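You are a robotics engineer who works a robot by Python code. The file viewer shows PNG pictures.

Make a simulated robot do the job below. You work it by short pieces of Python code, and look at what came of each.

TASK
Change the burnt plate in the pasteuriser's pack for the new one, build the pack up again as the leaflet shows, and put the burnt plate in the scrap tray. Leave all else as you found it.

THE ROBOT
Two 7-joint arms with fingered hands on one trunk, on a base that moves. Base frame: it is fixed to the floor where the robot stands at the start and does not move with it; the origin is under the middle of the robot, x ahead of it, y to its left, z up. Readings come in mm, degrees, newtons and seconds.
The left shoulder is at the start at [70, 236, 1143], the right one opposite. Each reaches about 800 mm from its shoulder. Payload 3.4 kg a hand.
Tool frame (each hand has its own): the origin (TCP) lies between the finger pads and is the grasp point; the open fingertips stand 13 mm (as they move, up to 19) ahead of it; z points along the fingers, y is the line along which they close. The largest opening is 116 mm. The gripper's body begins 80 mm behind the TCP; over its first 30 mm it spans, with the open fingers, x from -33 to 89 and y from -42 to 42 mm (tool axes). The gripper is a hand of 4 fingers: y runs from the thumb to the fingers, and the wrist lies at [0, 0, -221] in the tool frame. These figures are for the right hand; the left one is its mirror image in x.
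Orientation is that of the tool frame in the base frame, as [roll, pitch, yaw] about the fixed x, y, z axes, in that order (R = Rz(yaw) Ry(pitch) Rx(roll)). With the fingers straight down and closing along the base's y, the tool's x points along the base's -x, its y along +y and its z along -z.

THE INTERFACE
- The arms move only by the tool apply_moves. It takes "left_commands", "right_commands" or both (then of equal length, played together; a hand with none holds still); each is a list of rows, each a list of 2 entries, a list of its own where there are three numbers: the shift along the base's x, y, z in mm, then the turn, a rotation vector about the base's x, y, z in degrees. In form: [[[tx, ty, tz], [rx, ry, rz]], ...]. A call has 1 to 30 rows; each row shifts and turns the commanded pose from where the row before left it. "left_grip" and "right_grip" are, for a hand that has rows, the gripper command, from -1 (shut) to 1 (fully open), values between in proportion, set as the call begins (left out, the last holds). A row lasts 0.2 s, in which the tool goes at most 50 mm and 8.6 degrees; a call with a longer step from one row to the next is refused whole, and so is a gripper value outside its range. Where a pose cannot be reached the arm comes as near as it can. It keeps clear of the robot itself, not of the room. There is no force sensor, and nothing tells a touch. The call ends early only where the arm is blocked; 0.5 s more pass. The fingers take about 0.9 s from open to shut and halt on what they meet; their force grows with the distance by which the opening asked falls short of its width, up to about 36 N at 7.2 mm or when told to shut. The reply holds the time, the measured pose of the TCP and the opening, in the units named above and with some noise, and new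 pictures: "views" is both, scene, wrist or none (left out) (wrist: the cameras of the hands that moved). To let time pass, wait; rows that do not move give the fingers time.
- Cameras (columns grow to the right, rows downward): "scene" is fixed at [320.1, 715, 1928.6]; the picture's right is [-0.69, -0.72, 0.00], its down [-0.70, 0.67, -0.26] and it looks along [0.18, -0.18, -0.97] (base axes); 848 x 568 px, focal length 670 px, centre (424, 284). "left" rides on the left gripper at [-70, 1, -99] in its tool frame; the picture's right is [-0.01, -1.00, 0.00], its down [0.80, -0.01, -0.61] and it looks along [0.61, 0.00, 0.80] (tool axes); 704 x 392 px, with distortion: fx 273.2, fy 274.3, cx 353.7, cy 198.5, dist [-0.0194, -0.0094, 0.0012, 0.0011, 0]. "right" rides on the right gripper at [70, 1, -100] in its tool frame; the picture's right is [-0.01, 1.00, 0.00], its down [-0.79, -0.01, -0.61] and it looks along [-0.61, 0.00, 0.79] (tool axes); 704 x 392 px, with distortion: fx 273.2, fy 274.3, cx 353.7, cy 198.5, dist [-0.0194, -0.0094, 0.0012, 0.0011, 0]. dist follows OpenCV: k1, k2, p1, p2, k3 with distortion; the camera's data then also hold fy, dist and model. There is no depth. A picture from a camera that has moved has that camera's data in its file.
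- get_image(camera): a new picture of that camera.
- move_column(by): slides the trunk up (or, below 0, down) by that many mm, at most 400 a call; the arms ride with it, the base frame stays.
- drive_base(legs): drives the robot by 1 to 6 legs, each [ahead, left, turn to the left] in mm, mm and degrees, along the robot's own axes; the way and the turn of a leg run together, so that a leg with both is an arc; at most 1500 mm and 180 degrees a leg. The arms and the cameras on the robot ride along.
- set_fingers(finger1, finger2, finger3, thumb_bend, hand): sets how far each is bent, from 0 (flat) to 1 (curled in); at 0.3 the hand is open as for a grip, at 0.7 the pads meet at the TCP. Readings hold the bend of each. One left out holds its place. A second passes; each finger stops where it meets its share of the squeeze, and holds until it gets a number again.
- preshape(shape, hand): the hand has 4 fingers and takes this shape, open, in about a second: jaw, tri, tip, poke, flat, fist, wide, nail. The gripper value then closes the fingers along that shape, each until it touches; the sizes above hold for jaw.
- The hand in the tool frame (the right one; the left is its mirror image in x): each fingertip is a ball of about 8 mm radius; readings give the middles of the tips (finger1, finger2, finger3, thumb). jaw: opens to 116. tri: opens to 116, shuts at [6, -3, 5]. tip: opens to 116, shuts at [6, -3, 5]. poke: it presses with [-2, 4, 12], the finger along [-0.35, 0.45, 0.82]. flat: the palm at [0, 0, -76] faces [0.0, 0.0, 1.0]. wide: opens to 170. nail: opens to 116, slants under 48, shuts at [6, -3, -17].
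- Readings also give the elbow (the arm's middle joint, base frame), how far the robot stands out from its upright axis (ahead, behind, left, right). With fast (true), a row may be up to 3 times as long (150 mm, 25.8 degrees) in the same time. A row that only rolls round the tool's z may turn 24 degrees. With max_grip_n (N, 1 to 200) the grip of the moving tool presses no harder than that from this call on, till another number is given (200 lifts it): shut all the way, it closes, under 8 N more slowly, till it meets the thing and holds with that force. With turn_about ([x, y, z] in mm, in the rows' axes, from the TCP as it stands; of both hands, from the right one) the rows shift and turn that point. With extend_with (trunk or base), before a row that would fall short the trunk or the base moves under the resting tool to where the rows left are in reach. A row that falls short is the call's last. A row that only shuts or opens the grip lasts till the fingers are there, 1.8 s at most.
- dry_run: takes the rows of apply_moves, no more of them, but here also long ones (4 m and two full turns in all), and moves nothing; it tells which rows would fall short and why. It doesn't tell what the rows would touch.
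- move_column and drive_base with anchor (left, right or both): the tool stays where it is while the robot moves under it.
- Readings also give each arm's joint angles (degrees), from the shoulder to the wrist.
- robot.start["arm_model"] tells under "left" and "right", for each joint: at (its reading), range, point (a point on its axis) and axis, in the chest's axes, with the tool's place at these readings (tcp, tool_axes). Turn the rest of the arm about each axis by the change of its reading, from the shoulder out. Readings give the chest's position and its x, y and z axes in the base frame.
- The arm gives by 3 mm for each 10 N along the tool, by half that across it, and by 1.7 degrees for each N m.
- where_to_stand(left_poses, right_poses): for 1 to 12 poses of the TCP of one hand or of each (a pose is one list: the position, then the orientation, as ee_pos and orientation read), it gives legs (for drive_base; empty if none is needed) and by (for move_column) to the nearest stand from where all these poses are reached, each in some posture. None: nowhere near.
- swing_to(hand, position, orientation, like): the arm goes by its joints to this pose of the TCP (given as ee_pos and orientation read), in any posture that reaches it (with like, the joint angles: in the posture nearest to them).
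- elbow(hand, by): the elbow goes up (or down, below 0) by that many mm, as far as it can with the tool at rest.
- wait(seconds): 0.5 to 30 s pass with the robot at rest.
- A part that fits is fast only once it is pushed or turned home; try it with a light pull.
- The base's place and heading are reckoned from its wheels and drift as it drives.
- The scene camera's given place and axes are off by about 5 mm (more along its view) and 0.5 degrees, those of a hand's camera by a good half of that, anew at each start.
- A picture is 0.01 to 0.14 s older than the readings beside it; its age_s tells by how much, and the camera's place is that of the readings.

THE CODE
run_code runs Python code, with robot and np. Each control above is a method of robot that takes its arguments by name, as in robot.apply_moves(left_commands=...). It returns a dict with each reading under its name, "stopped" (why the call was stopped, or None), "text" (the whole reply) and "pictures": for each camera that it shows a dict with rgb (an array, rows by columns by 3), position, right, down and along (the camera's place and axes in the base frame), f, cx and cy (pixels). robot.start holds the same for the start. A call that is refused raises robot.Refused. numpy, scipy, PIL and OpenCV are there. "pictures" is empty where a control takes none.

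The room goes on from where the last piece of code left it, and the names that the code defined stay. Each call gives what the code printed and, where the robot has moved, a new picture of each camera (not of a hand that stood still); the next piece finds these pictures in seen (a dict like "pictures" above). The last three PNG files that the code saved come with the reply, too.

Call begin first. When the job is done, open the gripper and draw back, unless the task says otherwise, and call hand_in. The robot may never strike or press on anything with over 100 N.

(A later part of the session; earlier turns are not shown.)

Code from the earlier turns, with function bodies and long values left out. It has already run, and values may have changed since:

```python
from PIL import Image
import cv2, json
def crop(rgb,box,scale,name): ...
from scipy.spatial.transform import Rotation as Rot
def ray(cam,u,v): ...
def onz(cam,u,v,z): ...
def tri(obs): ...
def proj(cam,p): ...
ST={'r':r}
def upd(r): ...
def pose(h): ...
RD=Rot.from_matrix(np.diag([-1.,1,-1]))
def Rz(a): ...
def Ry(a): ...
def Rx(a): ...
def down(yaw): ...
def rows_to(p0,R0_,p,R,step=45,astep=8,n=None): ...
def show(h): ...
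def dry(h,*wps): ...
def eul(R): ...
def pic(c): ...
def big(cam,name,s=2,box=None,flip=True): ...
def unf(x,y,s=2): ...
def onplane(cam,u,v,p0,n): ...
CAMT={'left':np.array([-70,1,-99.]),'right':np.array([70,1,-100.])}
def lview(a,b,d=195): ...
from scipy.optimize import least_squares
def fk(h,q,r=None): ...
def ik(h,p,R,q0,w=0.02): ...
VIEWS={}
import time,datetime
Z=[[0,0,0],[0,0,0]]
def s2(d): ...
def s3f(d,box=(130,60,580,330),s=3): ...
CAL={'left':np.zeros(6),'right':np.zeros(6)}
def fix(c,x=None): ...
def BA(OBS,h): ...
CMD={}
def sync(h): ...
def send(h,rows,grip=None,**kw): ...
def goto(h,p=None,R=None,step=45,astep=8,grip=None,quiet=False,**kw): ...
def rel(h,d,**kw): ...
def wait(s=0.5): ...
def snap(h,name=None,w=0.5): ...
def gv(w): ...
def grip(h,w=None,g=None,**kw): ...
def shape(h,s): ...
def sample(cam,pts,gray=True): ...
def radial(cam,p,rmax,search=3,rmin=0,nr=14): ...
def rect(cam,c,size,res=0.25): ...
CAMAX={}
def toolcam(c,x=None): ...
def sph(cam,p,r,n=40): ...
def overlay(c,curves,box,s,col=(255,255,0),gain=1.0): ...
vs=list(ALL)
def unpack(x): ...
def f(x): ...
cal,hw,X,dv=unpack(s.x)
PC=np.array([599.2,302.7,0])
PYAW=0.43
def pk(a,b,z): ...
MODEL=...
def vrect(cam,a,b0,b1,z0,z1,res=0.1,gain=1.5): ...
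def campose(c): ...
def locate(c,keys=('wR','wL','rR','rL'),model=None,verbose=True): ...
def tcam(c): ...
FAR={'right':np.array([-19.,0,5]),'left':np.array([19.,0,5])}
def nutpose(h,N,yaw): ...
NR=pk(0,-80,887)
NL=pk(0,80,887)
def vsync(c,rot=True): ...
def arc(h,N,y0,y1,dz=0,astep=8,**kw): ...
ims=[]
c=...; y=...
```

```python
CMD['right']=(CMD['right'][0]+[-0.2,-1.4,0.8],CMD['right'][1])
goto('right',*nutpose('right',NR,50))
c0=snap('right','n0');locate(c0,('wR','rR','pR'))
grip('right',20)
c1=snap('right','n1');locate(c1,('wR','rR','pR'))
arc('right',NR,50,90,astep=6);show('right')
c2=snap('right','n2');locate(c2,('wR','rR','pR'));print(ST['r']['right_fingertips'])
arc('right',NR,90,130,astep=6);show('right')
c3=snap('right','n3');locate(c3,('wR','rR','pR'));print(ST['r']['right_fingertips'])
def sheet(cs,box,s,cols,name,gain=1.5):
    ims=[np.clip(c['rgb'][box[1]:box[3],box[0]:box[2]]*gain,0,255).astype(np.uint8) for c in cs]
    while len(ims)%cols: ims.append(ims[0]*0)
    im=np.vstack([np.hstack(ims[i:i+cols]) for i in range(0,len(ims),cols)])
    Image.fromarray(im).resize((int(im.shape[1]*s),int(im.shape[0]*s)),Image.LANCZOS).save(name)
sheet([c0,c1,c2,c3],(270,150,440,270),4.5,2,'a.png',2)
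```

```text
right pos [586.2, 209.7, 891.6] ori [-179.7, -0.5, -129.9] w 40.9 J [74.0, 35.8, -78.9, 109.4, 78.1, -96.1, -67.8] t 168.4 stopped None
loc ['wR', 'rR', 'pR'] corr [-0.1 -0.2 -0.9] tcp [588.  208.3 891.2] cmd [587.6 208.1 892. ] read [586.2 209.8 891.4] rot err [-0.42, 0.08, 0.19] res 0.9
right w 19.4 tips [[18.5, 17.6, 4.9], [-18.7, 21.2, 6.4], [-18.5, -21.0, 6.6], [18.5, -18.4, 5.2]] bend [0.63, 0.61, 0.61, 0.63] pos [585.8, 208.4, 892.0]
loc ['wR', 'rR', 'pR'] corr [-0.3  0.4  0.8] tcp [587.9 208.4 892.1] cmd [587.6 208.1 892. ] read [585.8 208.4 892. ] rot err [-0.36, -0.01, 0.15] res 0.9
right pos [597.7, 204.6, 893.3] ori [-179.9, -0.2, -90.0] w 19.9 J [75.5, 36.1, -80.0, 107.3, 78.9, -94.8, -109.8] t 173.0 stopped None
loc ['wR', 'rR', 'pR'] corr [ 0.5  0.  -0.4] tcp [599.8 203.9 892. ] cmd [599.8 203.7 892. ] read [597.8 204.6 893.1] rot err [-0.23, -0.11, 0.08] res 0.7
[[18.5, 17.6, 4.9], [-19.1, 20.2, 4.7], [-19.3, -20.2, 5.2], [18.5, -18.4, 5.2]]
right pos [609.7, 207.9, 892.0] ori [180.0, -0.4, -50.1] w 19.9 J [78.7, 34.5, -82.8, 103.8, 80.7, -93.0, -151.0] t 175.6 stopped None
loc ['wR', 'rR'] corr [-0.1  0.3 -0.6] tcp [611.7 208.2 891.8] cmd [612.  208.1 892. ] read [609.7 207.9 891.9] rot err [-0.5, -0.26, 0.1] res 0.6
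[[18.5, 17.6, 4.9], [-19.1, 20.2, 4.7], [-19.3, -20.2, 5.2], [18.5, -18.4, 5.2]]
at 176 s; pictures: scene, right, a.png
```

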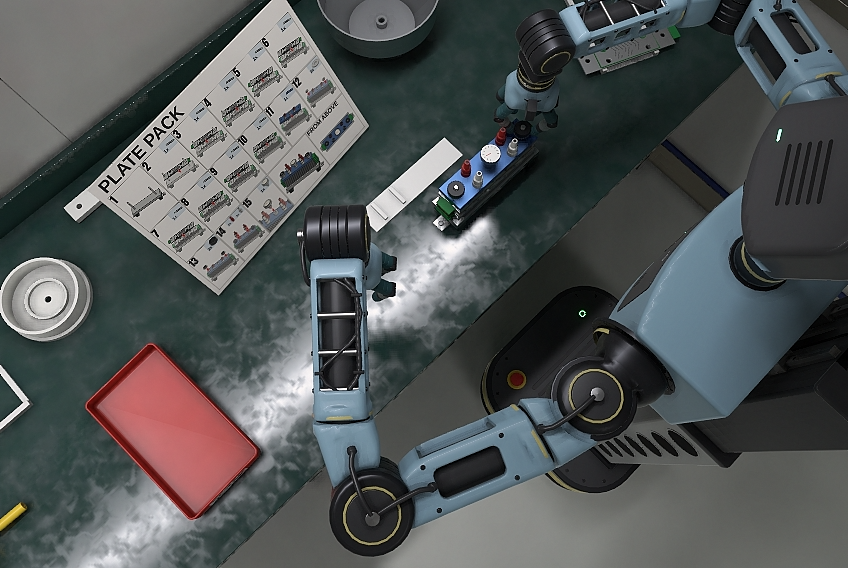

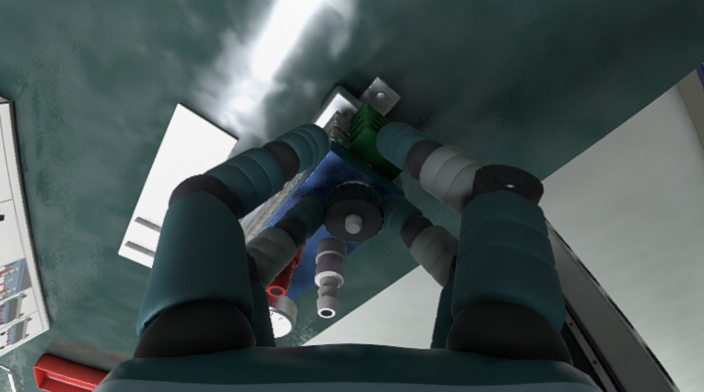

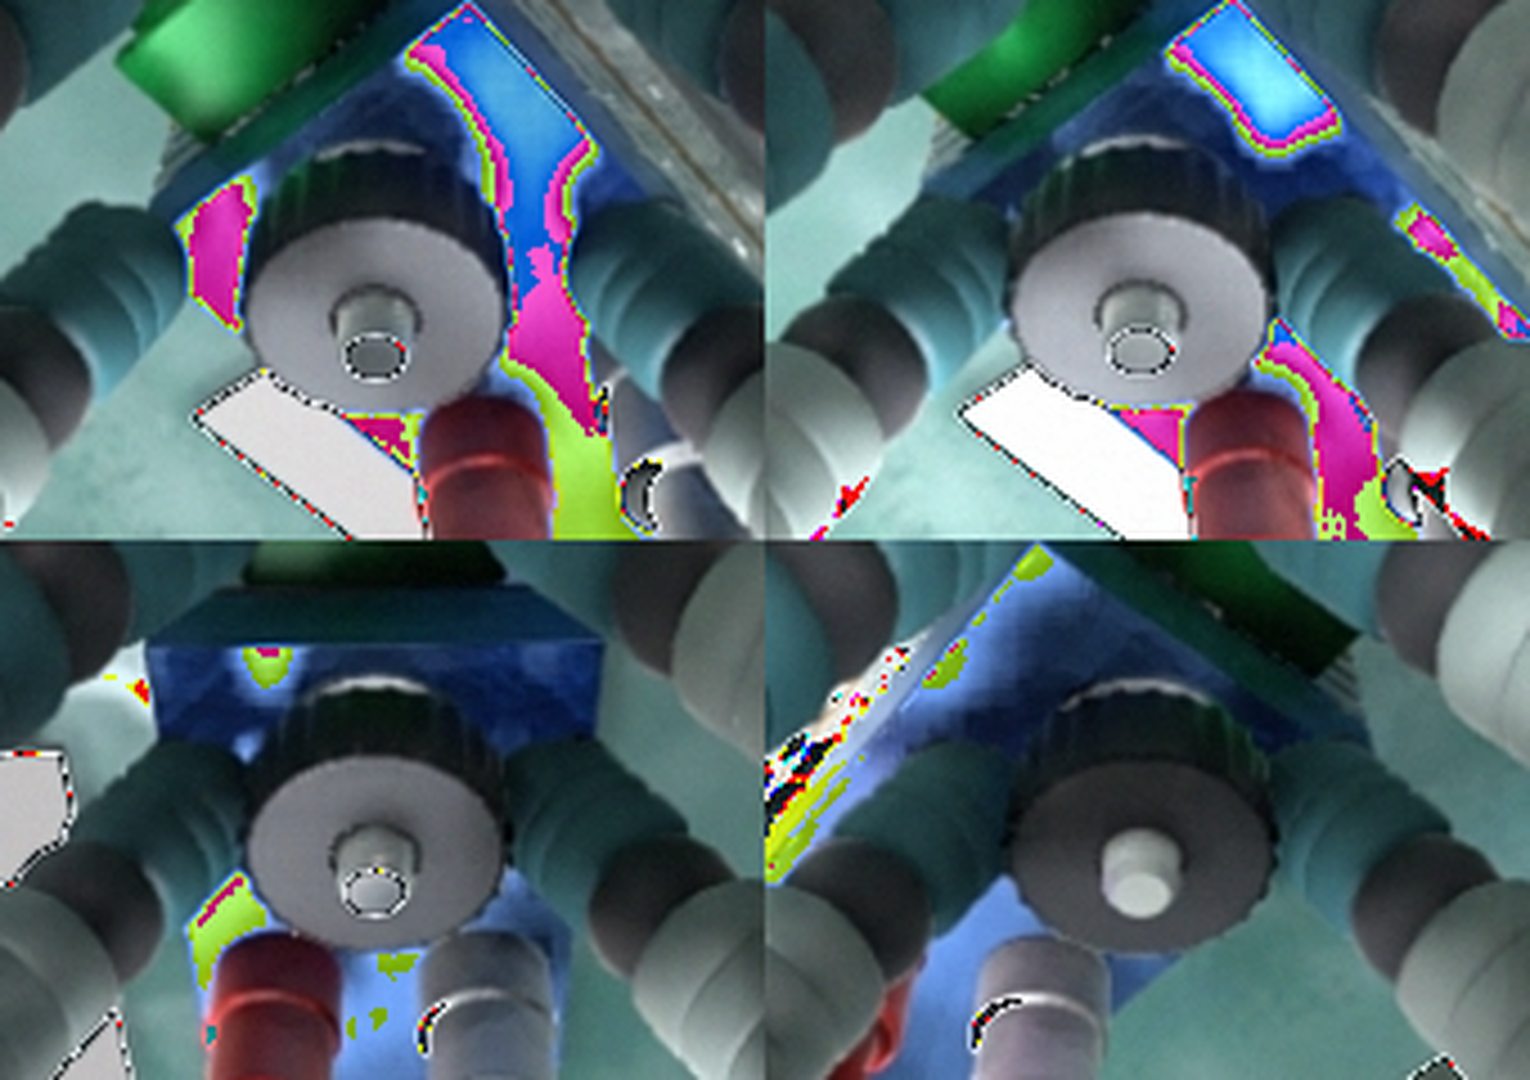

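```python
def sheet(cs,box,s,cols,name,gain=1.5):
    ims=[(255*(c['rgb'][box[1]:box[3],box[0]:box[2]]/255.)**(1/gain)).astype(np.uint8) for c in cs]
    while len(ims)%cols: ims.append(ims[0]*0)
    im=np.vstack([np.hstack(ims[i:i+cols]) for i in range(0,len(ims),cols)])
    Image.fromarray(im).resize((int(im.shape[1]*s),int(im.shape[0]*s)),Image.LANCZOS).save(name)
def circ(c,r,n=48,a0=0,a1=360):
    t=np.radians(np.linspace(a0,a1,n));return np.array(c)+np.stack([r*np.cos(t),r*np.sin(t),0*t],-1)
def nut_top(c,N,zs=np.arange(890,922,0.1)):
    cf=tcam(c);sc=[]
    for z in zs:
        ce=[N[0],N[1],z]
        a=sample(cf,circ(ce,13.4,72));b=sample(cf,circ(ce,14.6,72));d=np.abs(a-b).sum(-1)/(a.sum(-1)+b.sum(-1)+20)
        sc.append(np.mean(np.minimum(d,0.25)))
    i=np.argmax(sc);return zs[i],sc[i]
print([nut_top(c,NR) for c in (c0,c1,c2,c3)])
NZ={'right':887.}
cs=[]
for i in range(4):
    grip('right',40)
    N=np.r_[NR[:2],NZ['right']]
    arc('right',N,130,90);c=snap('right');locate(c,('wR','rR'),verbose=False);zt=nut_top(c,NR);cs.append(c);print('top',zt)
    NZ['right']=zt[0]-6.5
    arc('right',N,90,50,dz=NZ['right']-N[2]);N[2]=NZ['right']
    grip('right',21)
    arc('right',N,50,130)
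sheet(cs,(270,150,440,270),4.5,2,'a.png')
```

```text
[(np.float64(893.5000000000008), np.float64(0.22461831688745468)), (np.float64(893.5000000000008), np.float64(0.22522542902455736)), (np.float64(894.0000000000009), np.float64(0.21019172659439134)), (np.float64(894.300000000001), np.float64(0.1811985305985534))]
right w 37.4 tips [[18.8, 27.7, 5.1], [-18.4, 20.7, 3.6], [-19.2, -21.8, 3.4], [18.3, -28.2, 4.8]] bend [0.56, 0.61, 0.61, 0.56] pos [610.9, 209.0, 890.5]
top (np.float64(893.9000000000009), np.float64(0.2127041812763936))
right w 22.0 tips [[19.1, 16.6, 4.0], [-19.1, 21.8, 6.3], [-19.4, -21.1, 4.2], [19.0, -18.5, 4.8]] bend [0.64, 0.6, 0.61, 0.62] pos [585.9, 206.9, 892.5]
right w 39.1 tips [[18.4, 27.9, 4.9], [-19.7, 24.5, 3.4], [-18.6, -26.7, 4.2], [18.7, -28.0, 5.4]] bend [0.56, 0.58, 0.57, 0.56] pos [609.9, 209.0, 891.9]
top (np.float64(893.8000000000009), np.float64(0.1999274441367066))
right w 22.2 tips [[19.4, 16.2, 4.3], [-18.6, 22.1, 5.7], [-18.7, -21.7, 4.8], [18.9, -18.2, 4.2]] bend [0.65, 0.61, 0.61, 0.63] pos [585.7, 209.3, 892.7]
right w 40.1 tips [[19.6, 27.7, 5.3], [-18.1, 26.4, 4.5], [-19.7, -27.1, 3.6], [18.8, -28.7, 4.4]] bend [0.56, 0.58, 0.57, 0.56] pos [610.3, 208.8, 894.4]
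top (np.float64(893.7000000000008), np.float64(0.20465906595251715))
right w 20.6 tips [[19.5, 18.5, 4.3], [-18.6, 21.1, 5.7], [-18.9, -20.6, 5.9], [18.1, -18.5, 4.8]] bend [0.63, 0.61, 0.61, 0.63] pos [585.7, 209.2, 894.1]
right w 39.1 tips [[18.5, 28.3, 3.9], [-18.9, 26.2, 4.4], [-19.4, -25.9, 3.8], [18.8, -27.7, 4.6]] bend [0.56, 0.58, 0.57, 0.56] pos [611.0, 209.5, 891.8]
top (np.float64(893.9000000000009), np.float64(0.20514286317795866))
right w 22.3 tips [[18.8, 16.5, 4.0], [-19.2, 21.1, 4.9], [-19.1, -20.4, 5.5], [19.6, -18.3, 3.9]] bend [0.64, 0.61, 0.61, 0.63] pos [586.9, 208.9, 892.6]
at 213 s; pictures: scene, a.png
```

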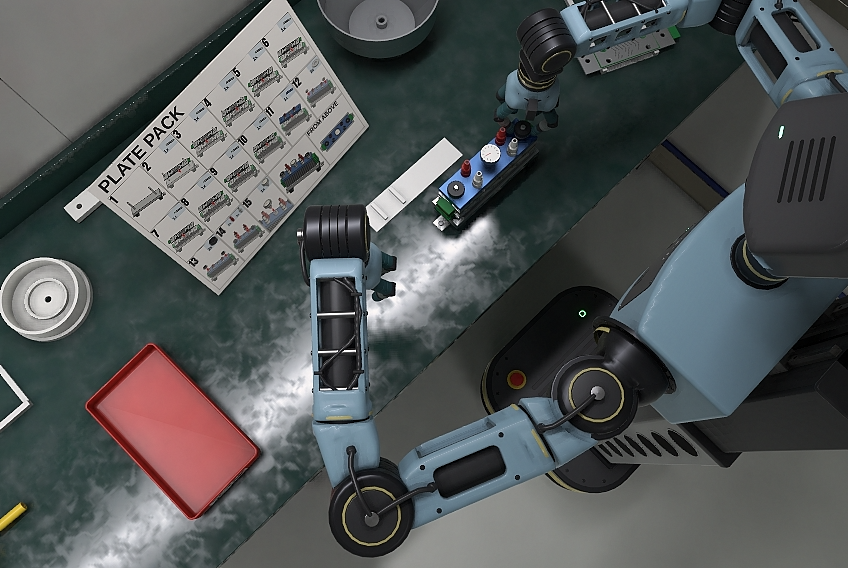

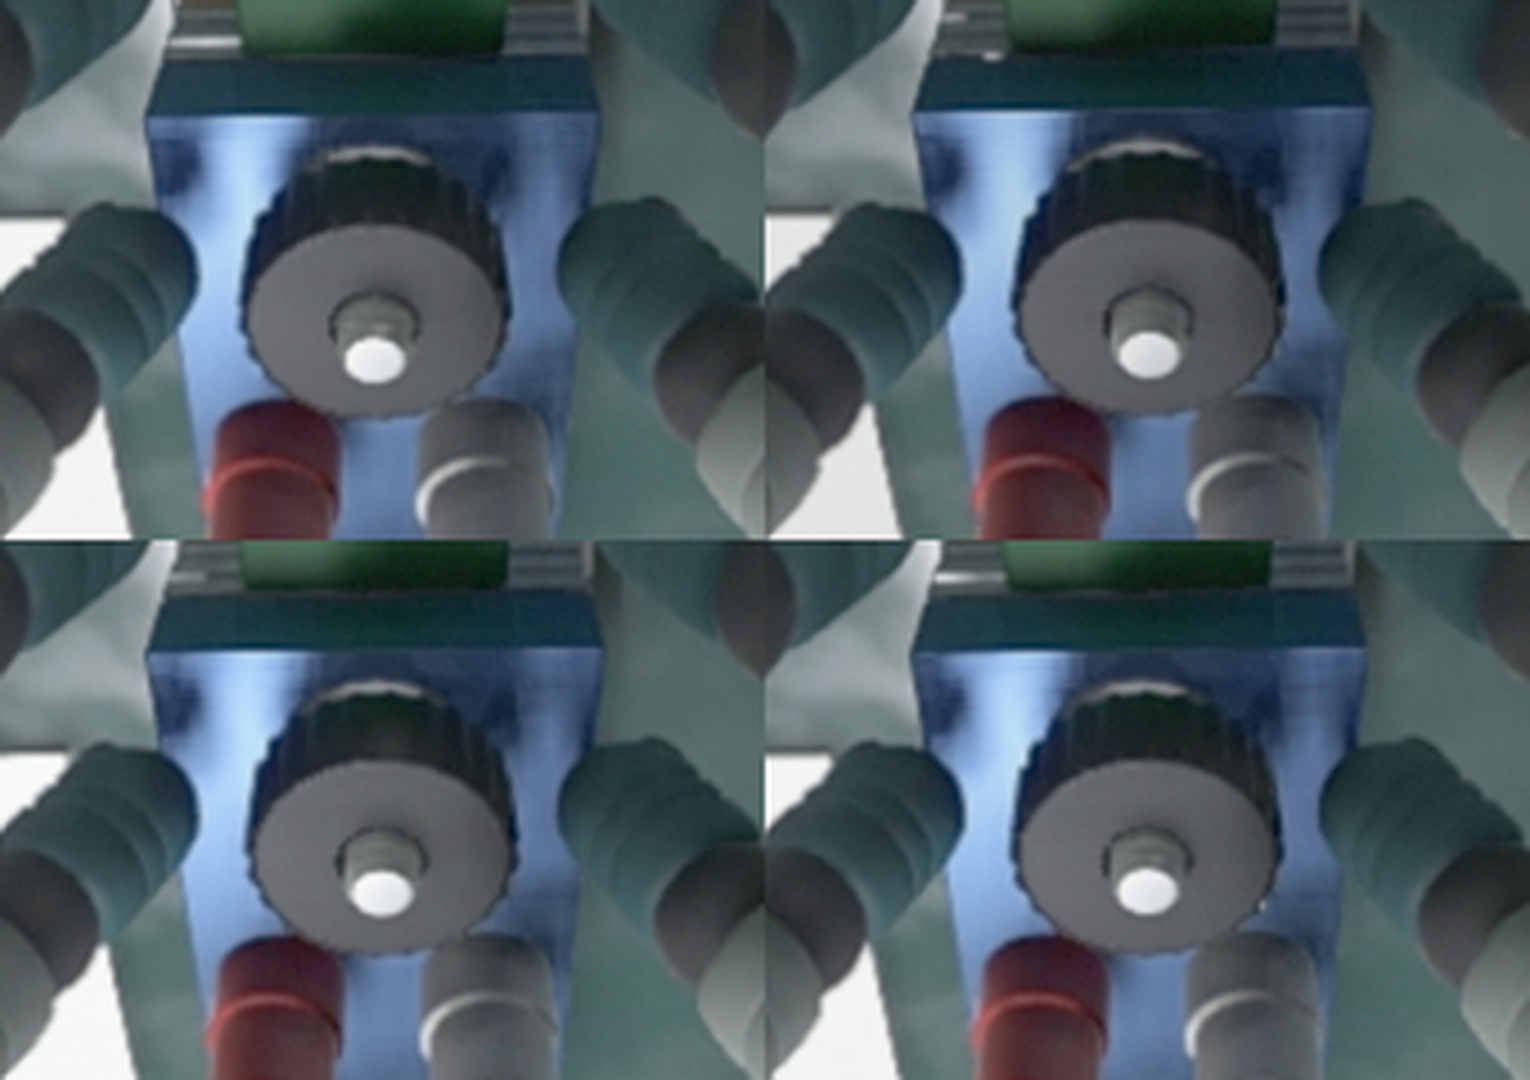

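```python
N=np.r_[NR[:2],NZ['right']]
ca=snap('right');locate(ca,('wR','rR'));print(nut_top(ca,NR))
rel('right',[0,0,3])
cb=snap('right');locate(cb,('wR','rR'));print(nut_top(cb,NR),ST['r']['right_fingertips'])
sheet([ca,cb],(270,150,440,330),4.5,2,'a.png')
```

```text
loc ['wR', 'rR'] corr [-0.6 -0.7 -0.7] tcp [610.6 208.3 891.1] cmd [612.  208.1 892.4] read [609.8 207.7 892.3] rot err [0.04, -0.14, -0.14] res 0.7
(np.float64(894.7000000000011), np.float64(0.1510429215514413))
right pos [609.7, 208.7, 891.8] ori [-179.8, -0.1, -50.2] w 21.8 J [77.4, 34.7, -82.0, 104.0, 79.9, -93.0, -151.0] t 214.5 stopped None
loc ['wR', 'rR'] corr [-0.5 -0.3 -0.8] tcp [611.2 207.8 892.6] cmd [612.  208.1 895.4] read [609.7 208.7 892.1] rot err [0.0, -0.23, -0.19] res 0.8
(np.float64(894.7000000000011), np.float64(0.1464840071239782)) [[19.0, 16.8, 5.0], [-19.1, 20.0, 5.1], [-19.0, -20.4, 4.9], [19.6, -18.3, 3.9]]
at 215 s; pictures: scene, a.png
```

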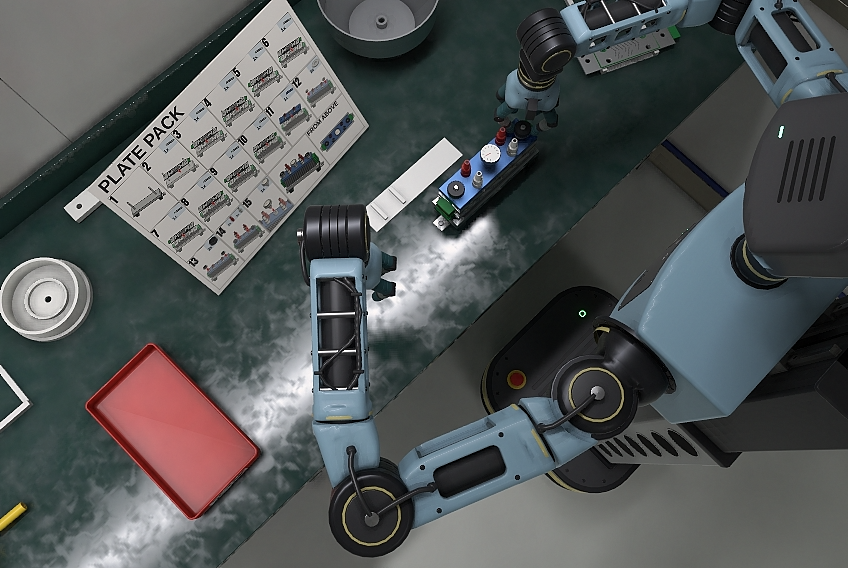

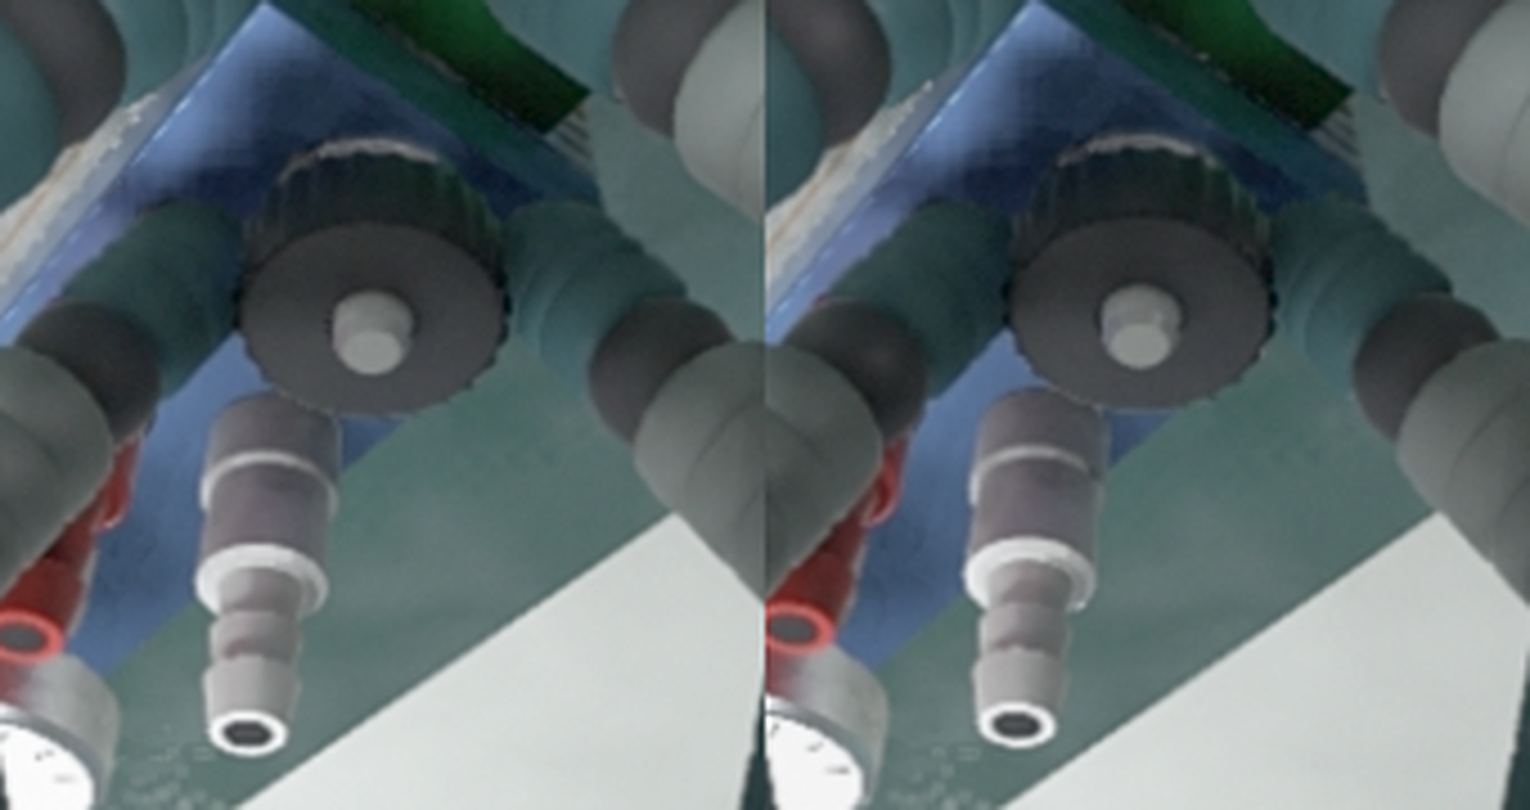

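```python
def nut_h(c,side,z0):
    # height of nut top: fit face centre, compare with the post axis
    cf=tcam(c);P0=MODEL['p'+side].copy()
    best=np.array([P0[0],P0[1],z0]);v=cf['position'][:2]-best[:2];v/=np.linalg.norm(v);u=np.array([-v[1],v[0]])
    base=circ([0,0,0],1,90)
    for sz,su,n in ((3,1.5,13),(0.5,0.3,11)):
        C=np.array([best+[u[0]*a,u[1]*a,b] for a in np.linspace(-su,su,7) for b in np.linspace(-sz,sz,n)])
        a=sample(cf,C[:,None]+base*13.5);b=sample(cf,C[:,None]+base*14.5);d=np.abs(a-b).sum(-1)/(a.sum(-1)+b.sum(-1)+20)
        sc=np.minimum(d,0.3).mean(1);best=C[np.argmax(sc)]
    return round(float(best[2]),2),round(float(sc.max()),2)
def opn(h,w):
    send(h,[Z],gv(w));return send(h,[Z,Z])
KEYS={'R':('wR','rR','pR'),'L':('wL','rL','pL')}
NUT={'R':dict(h='right',y=90,top=894.8,n=5,P=NR[:2].copy(),log=[]),'L':dict(h='left',y=90,top=893.5,n=0,P=NL[:2].copy(),log=[])}
def stroke(side,sgn=1,A=42,rise=0.3,w=21,look=True):
    s=NUT[side];h=s['h'];y=s['y'];N=np.r_[s['P'],s['top']-6.5]
    opn(h,41)
    goto(h,*nutpose(h,N,y+sgn*A),quiet=True)
    if look:
        arc(h,N,y+sgn*A,y);c=snap(h);p,R=locate(c,KEYS[side],verbose=False);z,sc=nut_h(c,side,s['top']);e=p-CMD[h][0]
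        s['log'].append((s['n'],z));s['c']=c
        print(s['n'],'top',z,sc,'err',e)
        if np.abs(e).max()<3: CMD[h]=(CMD[h][0]+0.4*e,CMD[h][1])
        if sc>0.12: s['top']=z
        N[2]=s['top']-6.5
        arc(h,N,y,y-sgn*A)
    else: arc(h,N,y+sgn*A,y-sgn*A)
    send(h,[Z],gv(w));send(h,[Z])
    r=arc(h,N,y-sgn*A,y+sgn*A,dz=rise*sgn)
    s['n']+=sgn;s['top']+=rise*sgn
    return r
rel('right',[0,0,-3],quiet=True)
t0=time.time();cs=[]
for i in range(8):
    r=stroke('R');cs.append(NUT['R']['c'])
    if r['stopped']:break
print(time.time()-t0)
sheet(cs,(295,160,415,270),3.2,4,'a.png')
```

```text
5 top 894.6 0.24 err [-0.2  0.  -1.6]
6 top 894.8 0.24 err [-0.2 -0.1 -1.3]
7 top 895.0 0.24 err [-0.3 -0.2 -1.5]
8 top 895.5 0.23 err [ 0.2 -0.2 -0.3]
9 top 895.7 0.24 err [ 0.   0.5 -0.8]
10 top 896.0 0.24 err [-1.2 -0.  -1.2]
11 top 896.1 0.23 err [ 0.2 -0.2 -1. ]
12 top 896.7 0.24 err [-1.3  0.6 -0.6]
148.40871691703796
at 311 s; pictures: scene, right, a.png
```

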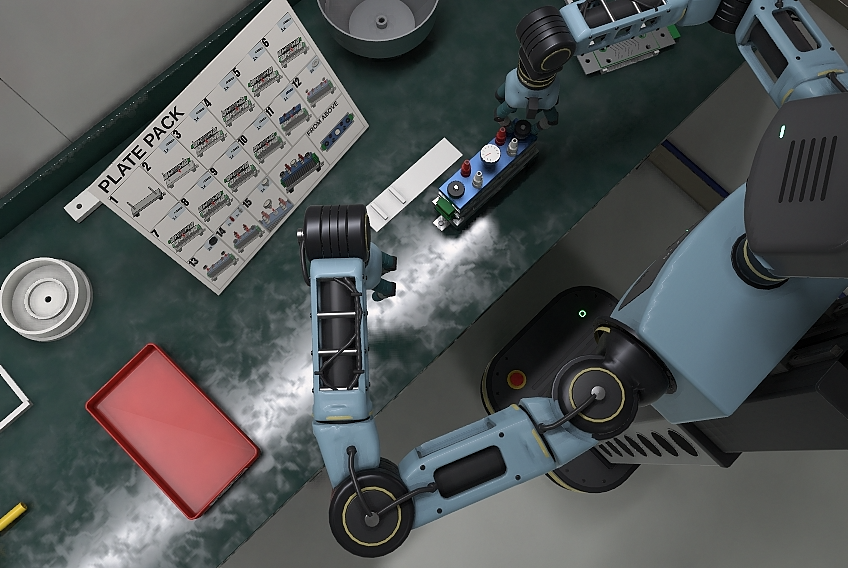

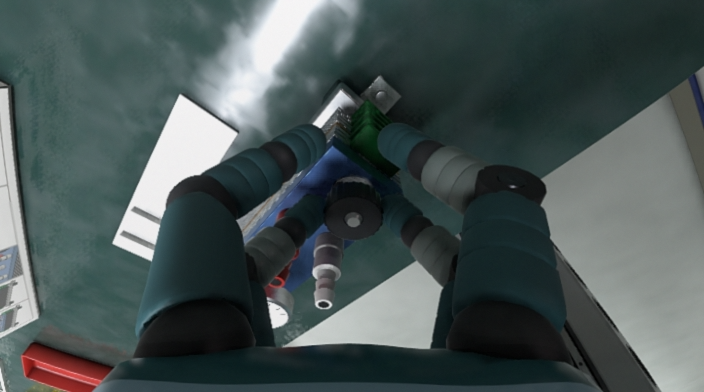

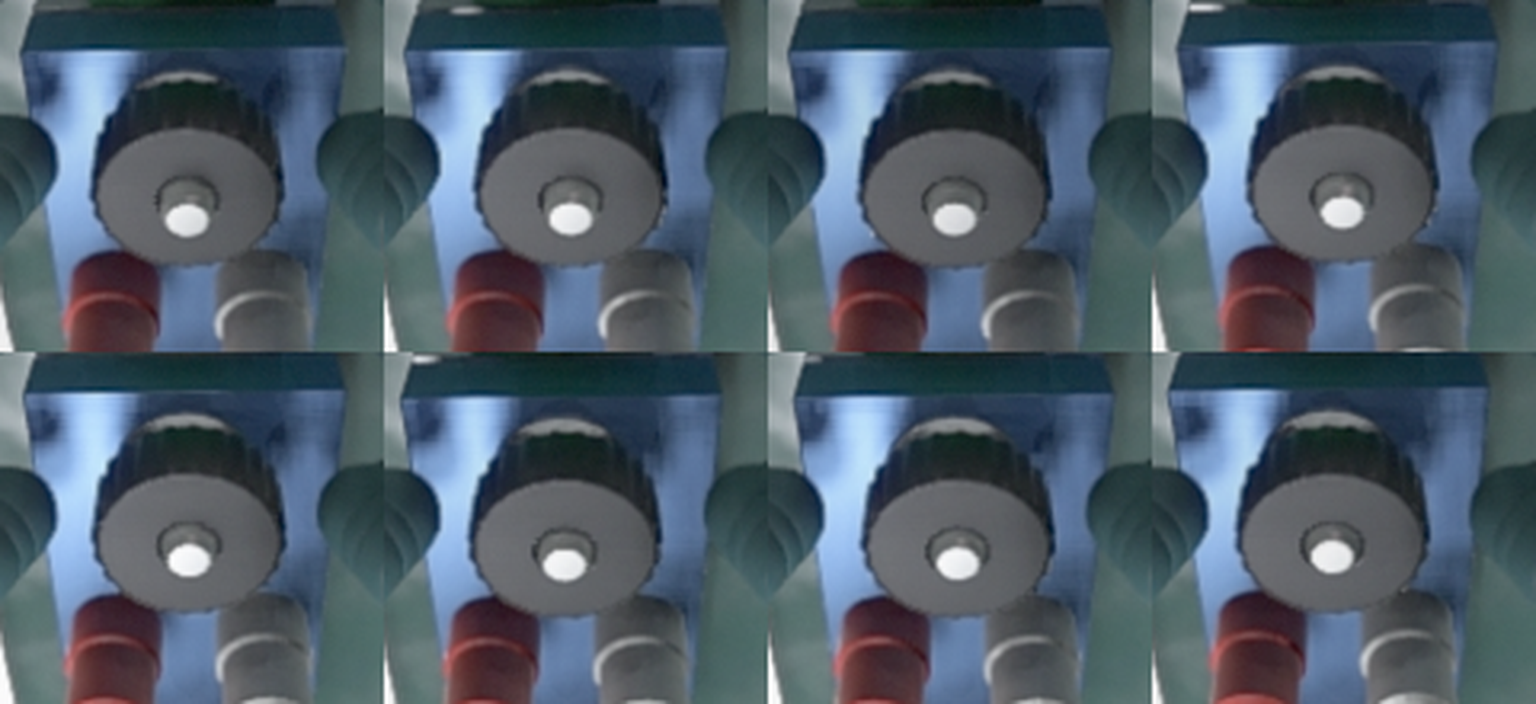

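```python
opn('right',41)
N=np.r_[NUT['R']['P'],NUT['R']['top']-6.5];arc('right',N,132,90)
goto('left',[600,480,980],down(90),quiet=True)
goto('left',*nutpose('left',NL+[0,0,45],90),quiet=True)
goto('left',*nutpose('left',NL+[0,0,22],90))
c=snap('left');locate(c,KEYS['L']);vsync(c)
goto('left',*nutpose('left',NL,90),step=10)
cs=[];y=90
for y1 in (90,130,50):
    if y1!=y: arc('left',NL,y,y1)
    y=y1;c=snap('left');locate(c,KEYS['L']);print(nut_h(c,'L',893.5));cs.append(c)
show('left')
sheet(cs,(230,110,480,330),2,3,'a.png')
```

```text
left pos [599.8, 404.5, 914.6] ori [-179.8, 0.0, -89.9] w 41.4 J [80.0, 35.8, -79.6, 106.6, 83.2, -96.4, -110.9] t 318.1 stopped None
loc ['wL', 'rL'] corr [ 0.  -1.3  1.4] tcp [602.4 403.8 914.5] cmd [598.6 401.7 914. ] read [599.8 404.7 914.5] rot err [-0.08, -0.06, 0.01] res 1.4
left pos [595.4, 401.1, 892.2] ori [-179.9, 0.0, -90.0] w 41.4 J [77.8, 35.7, -81.1, 107.2, 80.8, -94.4, -110.3] t 319.9 stopped None
loc ['wL', 'rL'] corr [ 0.2 -0.8  0.3] tcp [597.7 401.1 892.7] cmd [598.6 401.7 892. ] read [595.5 401.1 892.1] rot err [-0.1, -0.01, 0.05] res 0.8
(893.7, 0.15)
loc ['wL', 'rL'] corr [ 0.4 -0.8  0.1] tcp [585.7 396.5 892.7] cmd [586.4 397.3 892. ] read [583.1 397.  892. ] rot err [-0.04, -0.05, -0.12] res 0.8
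(894.1, 0.21)
loc ['wL', 'rL'] corr [ 0.8 -0.1 -1. ] tcp [610.1 397.  892.6] cmd [610.8 397.3 892. ] read [607.6 398.1 892.5] rot err [0.11, 0.26, -0.1] res 1.0
(893.3, 0.22)
left pos [607.6, 398.1, 892.5] ori [179.7, -0.1, -130.0] w 41.4 J [78.7, 33.8, -82.5, 103.3, 81.0, -93.4, -151.9] t 325.5 stopped None
at 326 s; pictures: scene, right, left, a.png
```

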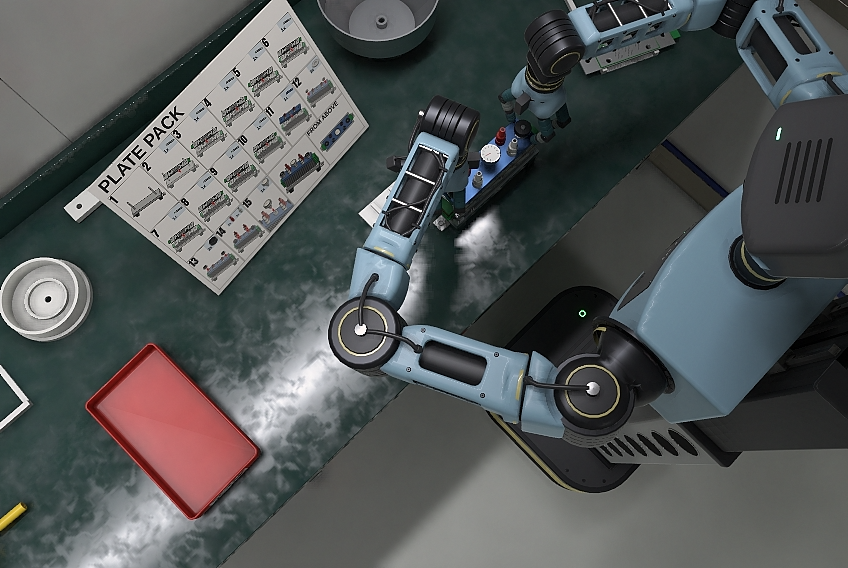

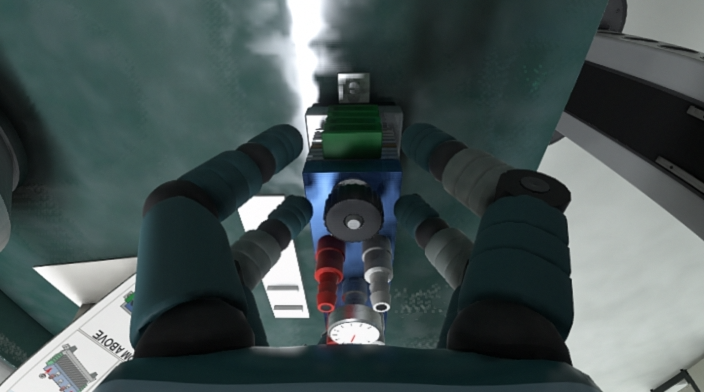

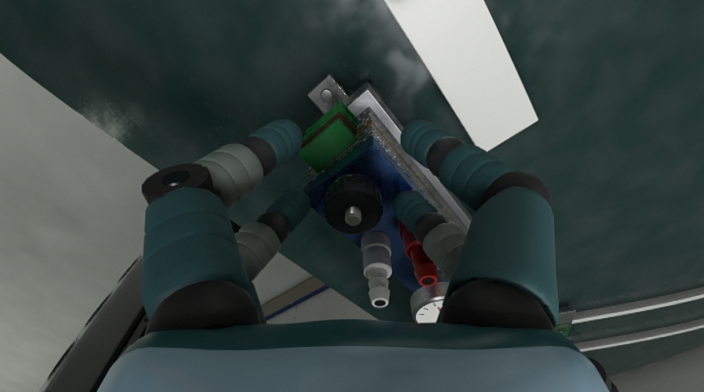

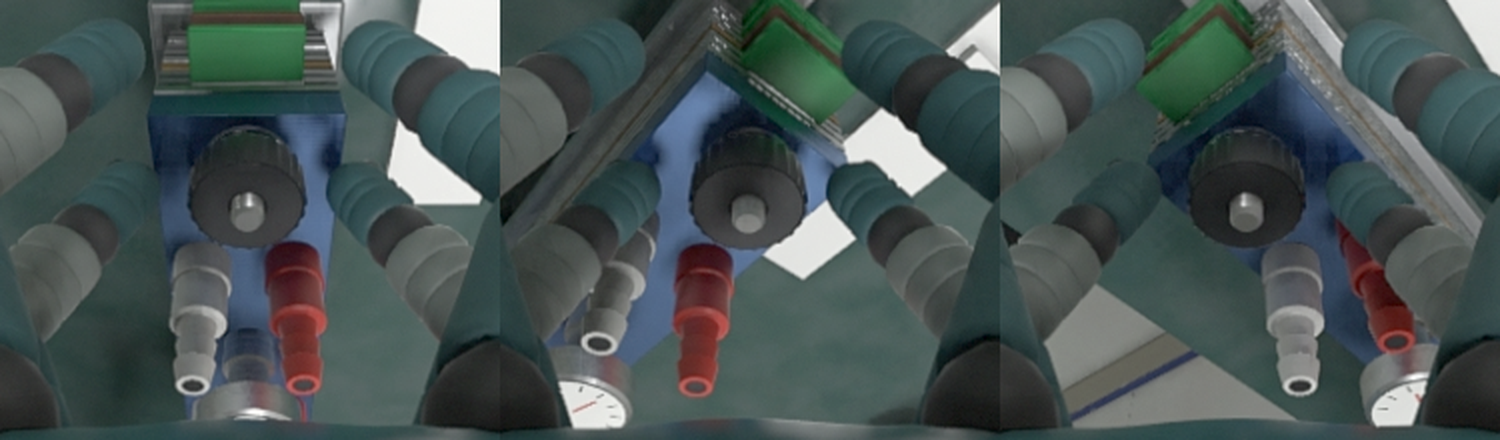

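```python
CMD['left']=(CMD['left'][0]+[-0.7,-0.5,0.6],CMD['left'][1])
def send2(rows,grips=None,**kw):
    a={}
    n=max(len(v) for v in rows.values())
    for h,v in rows.items():
        rows[h]=v+[Z]*(n-len(v));a[h+'_commands']=rows[h]
        if grips and h in grips: a[h+'_grip']=float(grips[h])
    r=upd(robot.apply_moves(**a,**kw))
    for h,v in rows.items():
        p,R=CMD[h]
        for d,w in v: p=p+np.array(d);R=Rot.from_rotvec(w,degrees=True)*R
        CMD[h]=(p,R)
    if r['stopped']:
        print('STOPPED',r['stopped'])
        for h in rows: sync(h)
    return r
def arcrows(h,N,y0,y1,dz=0,astep=8.3,start=None):
    n=max(1,int(np.ceil(abs(y1-y0)/astep)));p0,R0_=start or CMD[h];rows=[]
    for i in range(1,n+1):
        p,R=nutpose(h,np.array(N)+[0,0,dz*i/n],y0+(y1-y0)*i/n);rows+=rows_to(p0,R0_,p,R,n=1);p0,R0_=p,R
    return rows
def yawof(h):
    a=(CMD[h][1]*RD.inv()).as_rotvec(degrees=True)[2];return a
def Nof(side): s=NUT[side];return np.r_[s['P'],s['top']-6.5]
def look(sides,upd_top=True,gain=0.6):
    wait(0.5);out={}
    for sd in sides:
        s=NUT[sd];h=s['h'];c=snap(h,w=0);p,R=locate(c,KEYS[sd][:2] if s['top']>896 else KEYS[sd],verbose=False);z,sc=nut_h(c,sd,s['top']);e=p-CMD[h][0];s['c']=c
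        out[sd]=(z,sc,e)
        if gain and np.abs(e).max()<4: CMD[h]=(CMD[h][0]+gain*e,CMD[h][1])
        if upd_top and sc>0.12: s['top']=z;s['log'].append((s['n'],z))
    return out
def fmt(o): return '  '.join('%s n=%d top %.1f sc %.2f e %s'%(k,NUT[k]['n'],v[0],v[1],v[2]) for k,v in o.items())
def stroke2(sides,sgn=1,A=41,rise=0.28,w=21,lk=False):
    H={sd:NUT[sd]['h'] for sd in sides};op={h:gv(41) for h in H.values()}
    if lk:
        r=send2({H[sd]:[Z,Z,Z]+arcrows(H[sd],Nof(sd),yawof(H[sd]),90,astep=7.5) for sd in sides},op)
        print(fmt(look(sides)))
        r=send2({H[sd]:arcrows(H[sd],Nof(sd),90,90-sgn*A,astep=7.5) for sd in sides},op)
    else:
        r=send2({H[sd]:[Z,Z,Z]+arcrows(H[sd],Nof(sd),yawof(H[sd]),90-sgn*A) for sd in sides},op)
    if r['stopped']: return r
    r=send2({H[sd]:[Z,Z]+arcrows(H[sd],Nof(sd),90-sgn*A,90+sgn*A,dz=sgn*rise) for sd in sides},{h:gv(w) for h in H.values()})
    for sd in sides: NUT[sd]['n']+=sgn;NUT[sd]['top']+=sgn*rise
    return r
def pulltest(sides,d=3.5):
    send2({NUT[sd]['h']:[[[0,0,d],[0,0,0]]] for sd in sides})
    o=look(sides,upd_top=False,gain=0);print('  pull:',fmt(o),'expected',[round(NUT[sd]['top'],1) for sd in sides])
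    send2({NUT[sd]['h']:[[[0,0,-d],[0,0,0]]] for sd in sides})
    return {sd:o[sd][0]-NUT[sd]['top'] for sd in sides}
t0=time.time()
for i in range(8):
    r=stroke2('RL',lk=(i%4==1))
    if r['stopped']:break
    if i%4==3:
        o=pulltest('RL')
        if max(o.values())>1.6: break
print(time.time()-t0)
sheet([NUT['R']['c'],NUT['L']['c']],(270,150,440,330),4.5,2,'a.png')
```

```text
R n=14 top 896.2 sc 0.24 e [-0.4 -1.2 -1.2]  L n=1 top 894.0 sc 0.15 e [-0.6  1.4  0.3]
  pull: R n=17 top 898.4 sc 0.16 e [-0.5  0.1 -3.1]  L n=4 top 893.2 sc 0.23 e [-0.5  0.7 -3.4] expected [897.0, 894.8]
R n=18 top 897.6 sc 0.24 e [ 0.3 -0.  -1.7]  L n=5 top 894.4 sc 0.13 e [ 0.6  0.4 -1.7]
  pull: R n=21 top 901.1 sc 0.15 e [ 0.4  0.  -1.3]  L n=8 top 894.7 sc 0.22 e [ 0.  -0.8 -3.7] expected [898.4, 895.2]
157.30193877220154
at 393 s; pictures: scene, right, left, a.png
```

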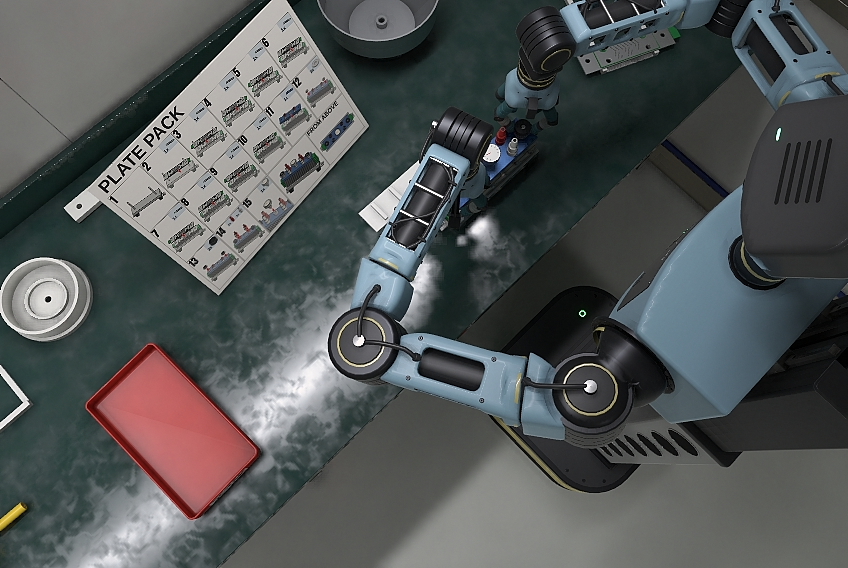

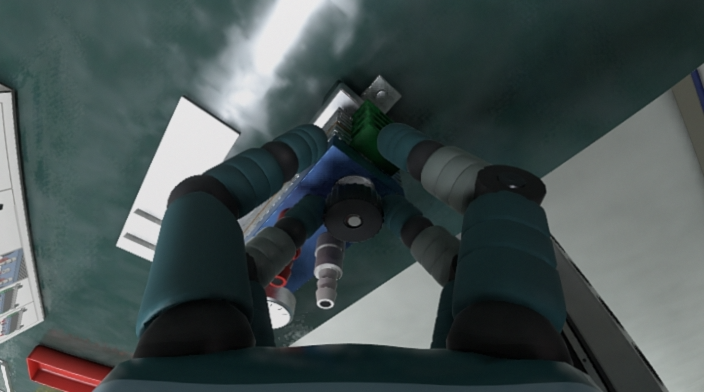

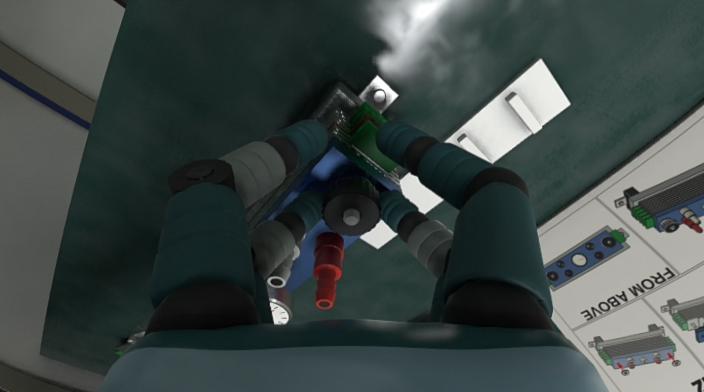

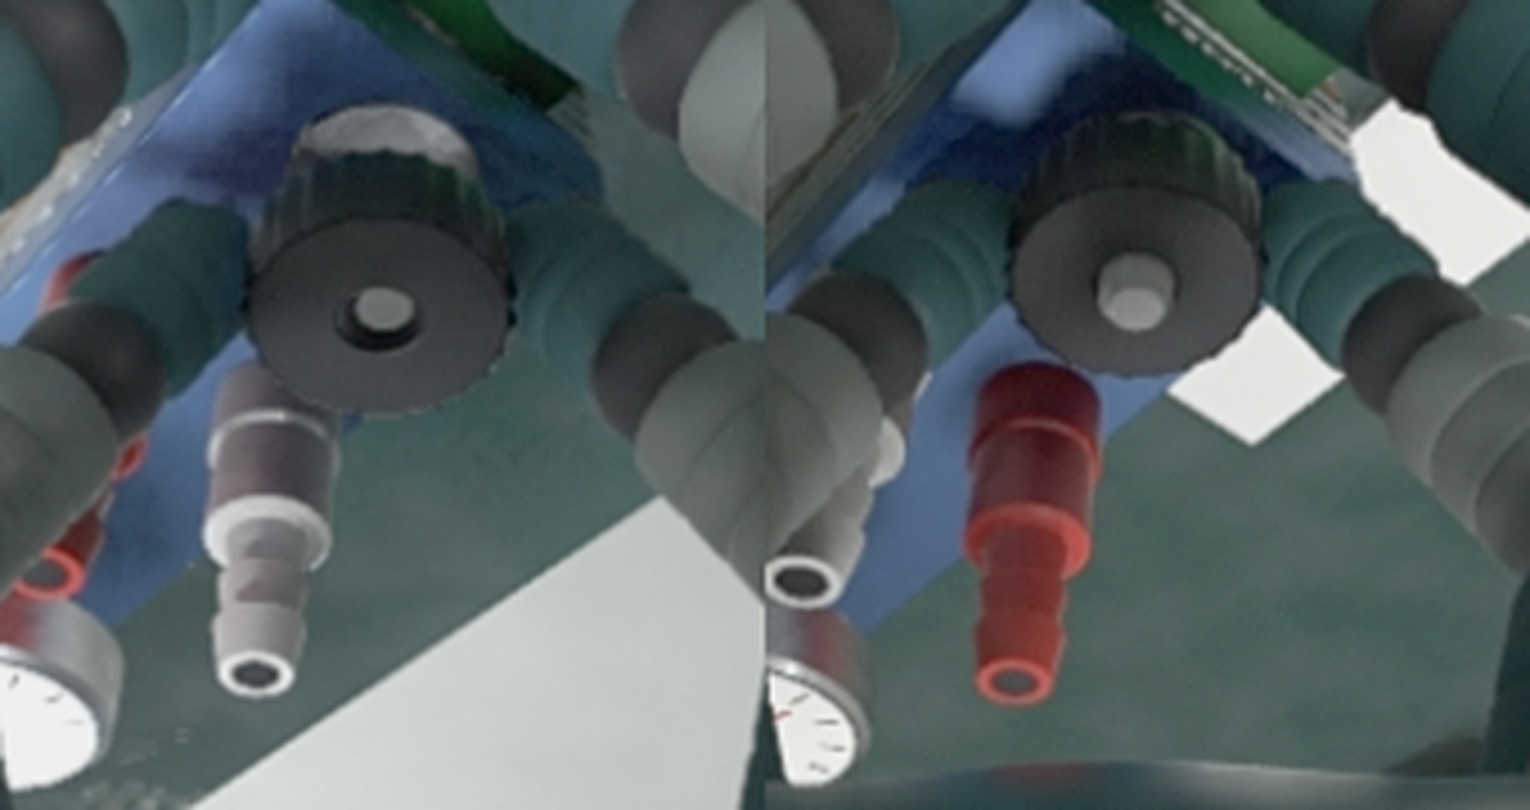

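```python
rel('right',[0,0,10],step=3)
c1=snap('right');locate(c1,('wR',))
rel('right',[0,0,22],step=4)
c2=snap('right');locate(c2,('wR','rR'))
print(ST['r']['right_fingertips'])
sheet([c1,c2],(270,90,440,300),4.5,2,'a.png')
```

```text
right pos [610.8, 210.0, 906.3] ori [-180.0, -0.3, -48.6] w 21.3 J [78.1, 34.1, -79.3, 104.1, 80.9, -96.1, -152.2] t 394.7 stopped None
loc ['wR'] corr [ 0.6 -0.5 -1. ] tcp [611.8 208.8 905.5] cmd [612.3 208.4 906.9] read [610.7 209.9 906.2] rot err [-0.19, -0.29, 0.46] res 1.0
right pos [610.7, 210.6, 929.2] ori [-180.0, -0.3, -48.6] w 21.3 J [80.0, 33.7, -77.5, 104.1, 83.1, -98.6, -151.9] t 397.1 stopped None
loc ['wR'] corr [ 0.9 -0.9 -1.5] tcp [612.2 209.6 928.6] cmd [612.3 208.4 928.9] read [610.7 210.6 929.2] rot err [-0.04, -0.19, 0.52] res 1.5
[[19.6, 18.6, 4.4], [-19.2, 19.5, 4.9], [-18.4, -20.1, 5.4], [19.2, -18.0, 5.0]]
at 398 s; pictures: scene, right, a.png
```

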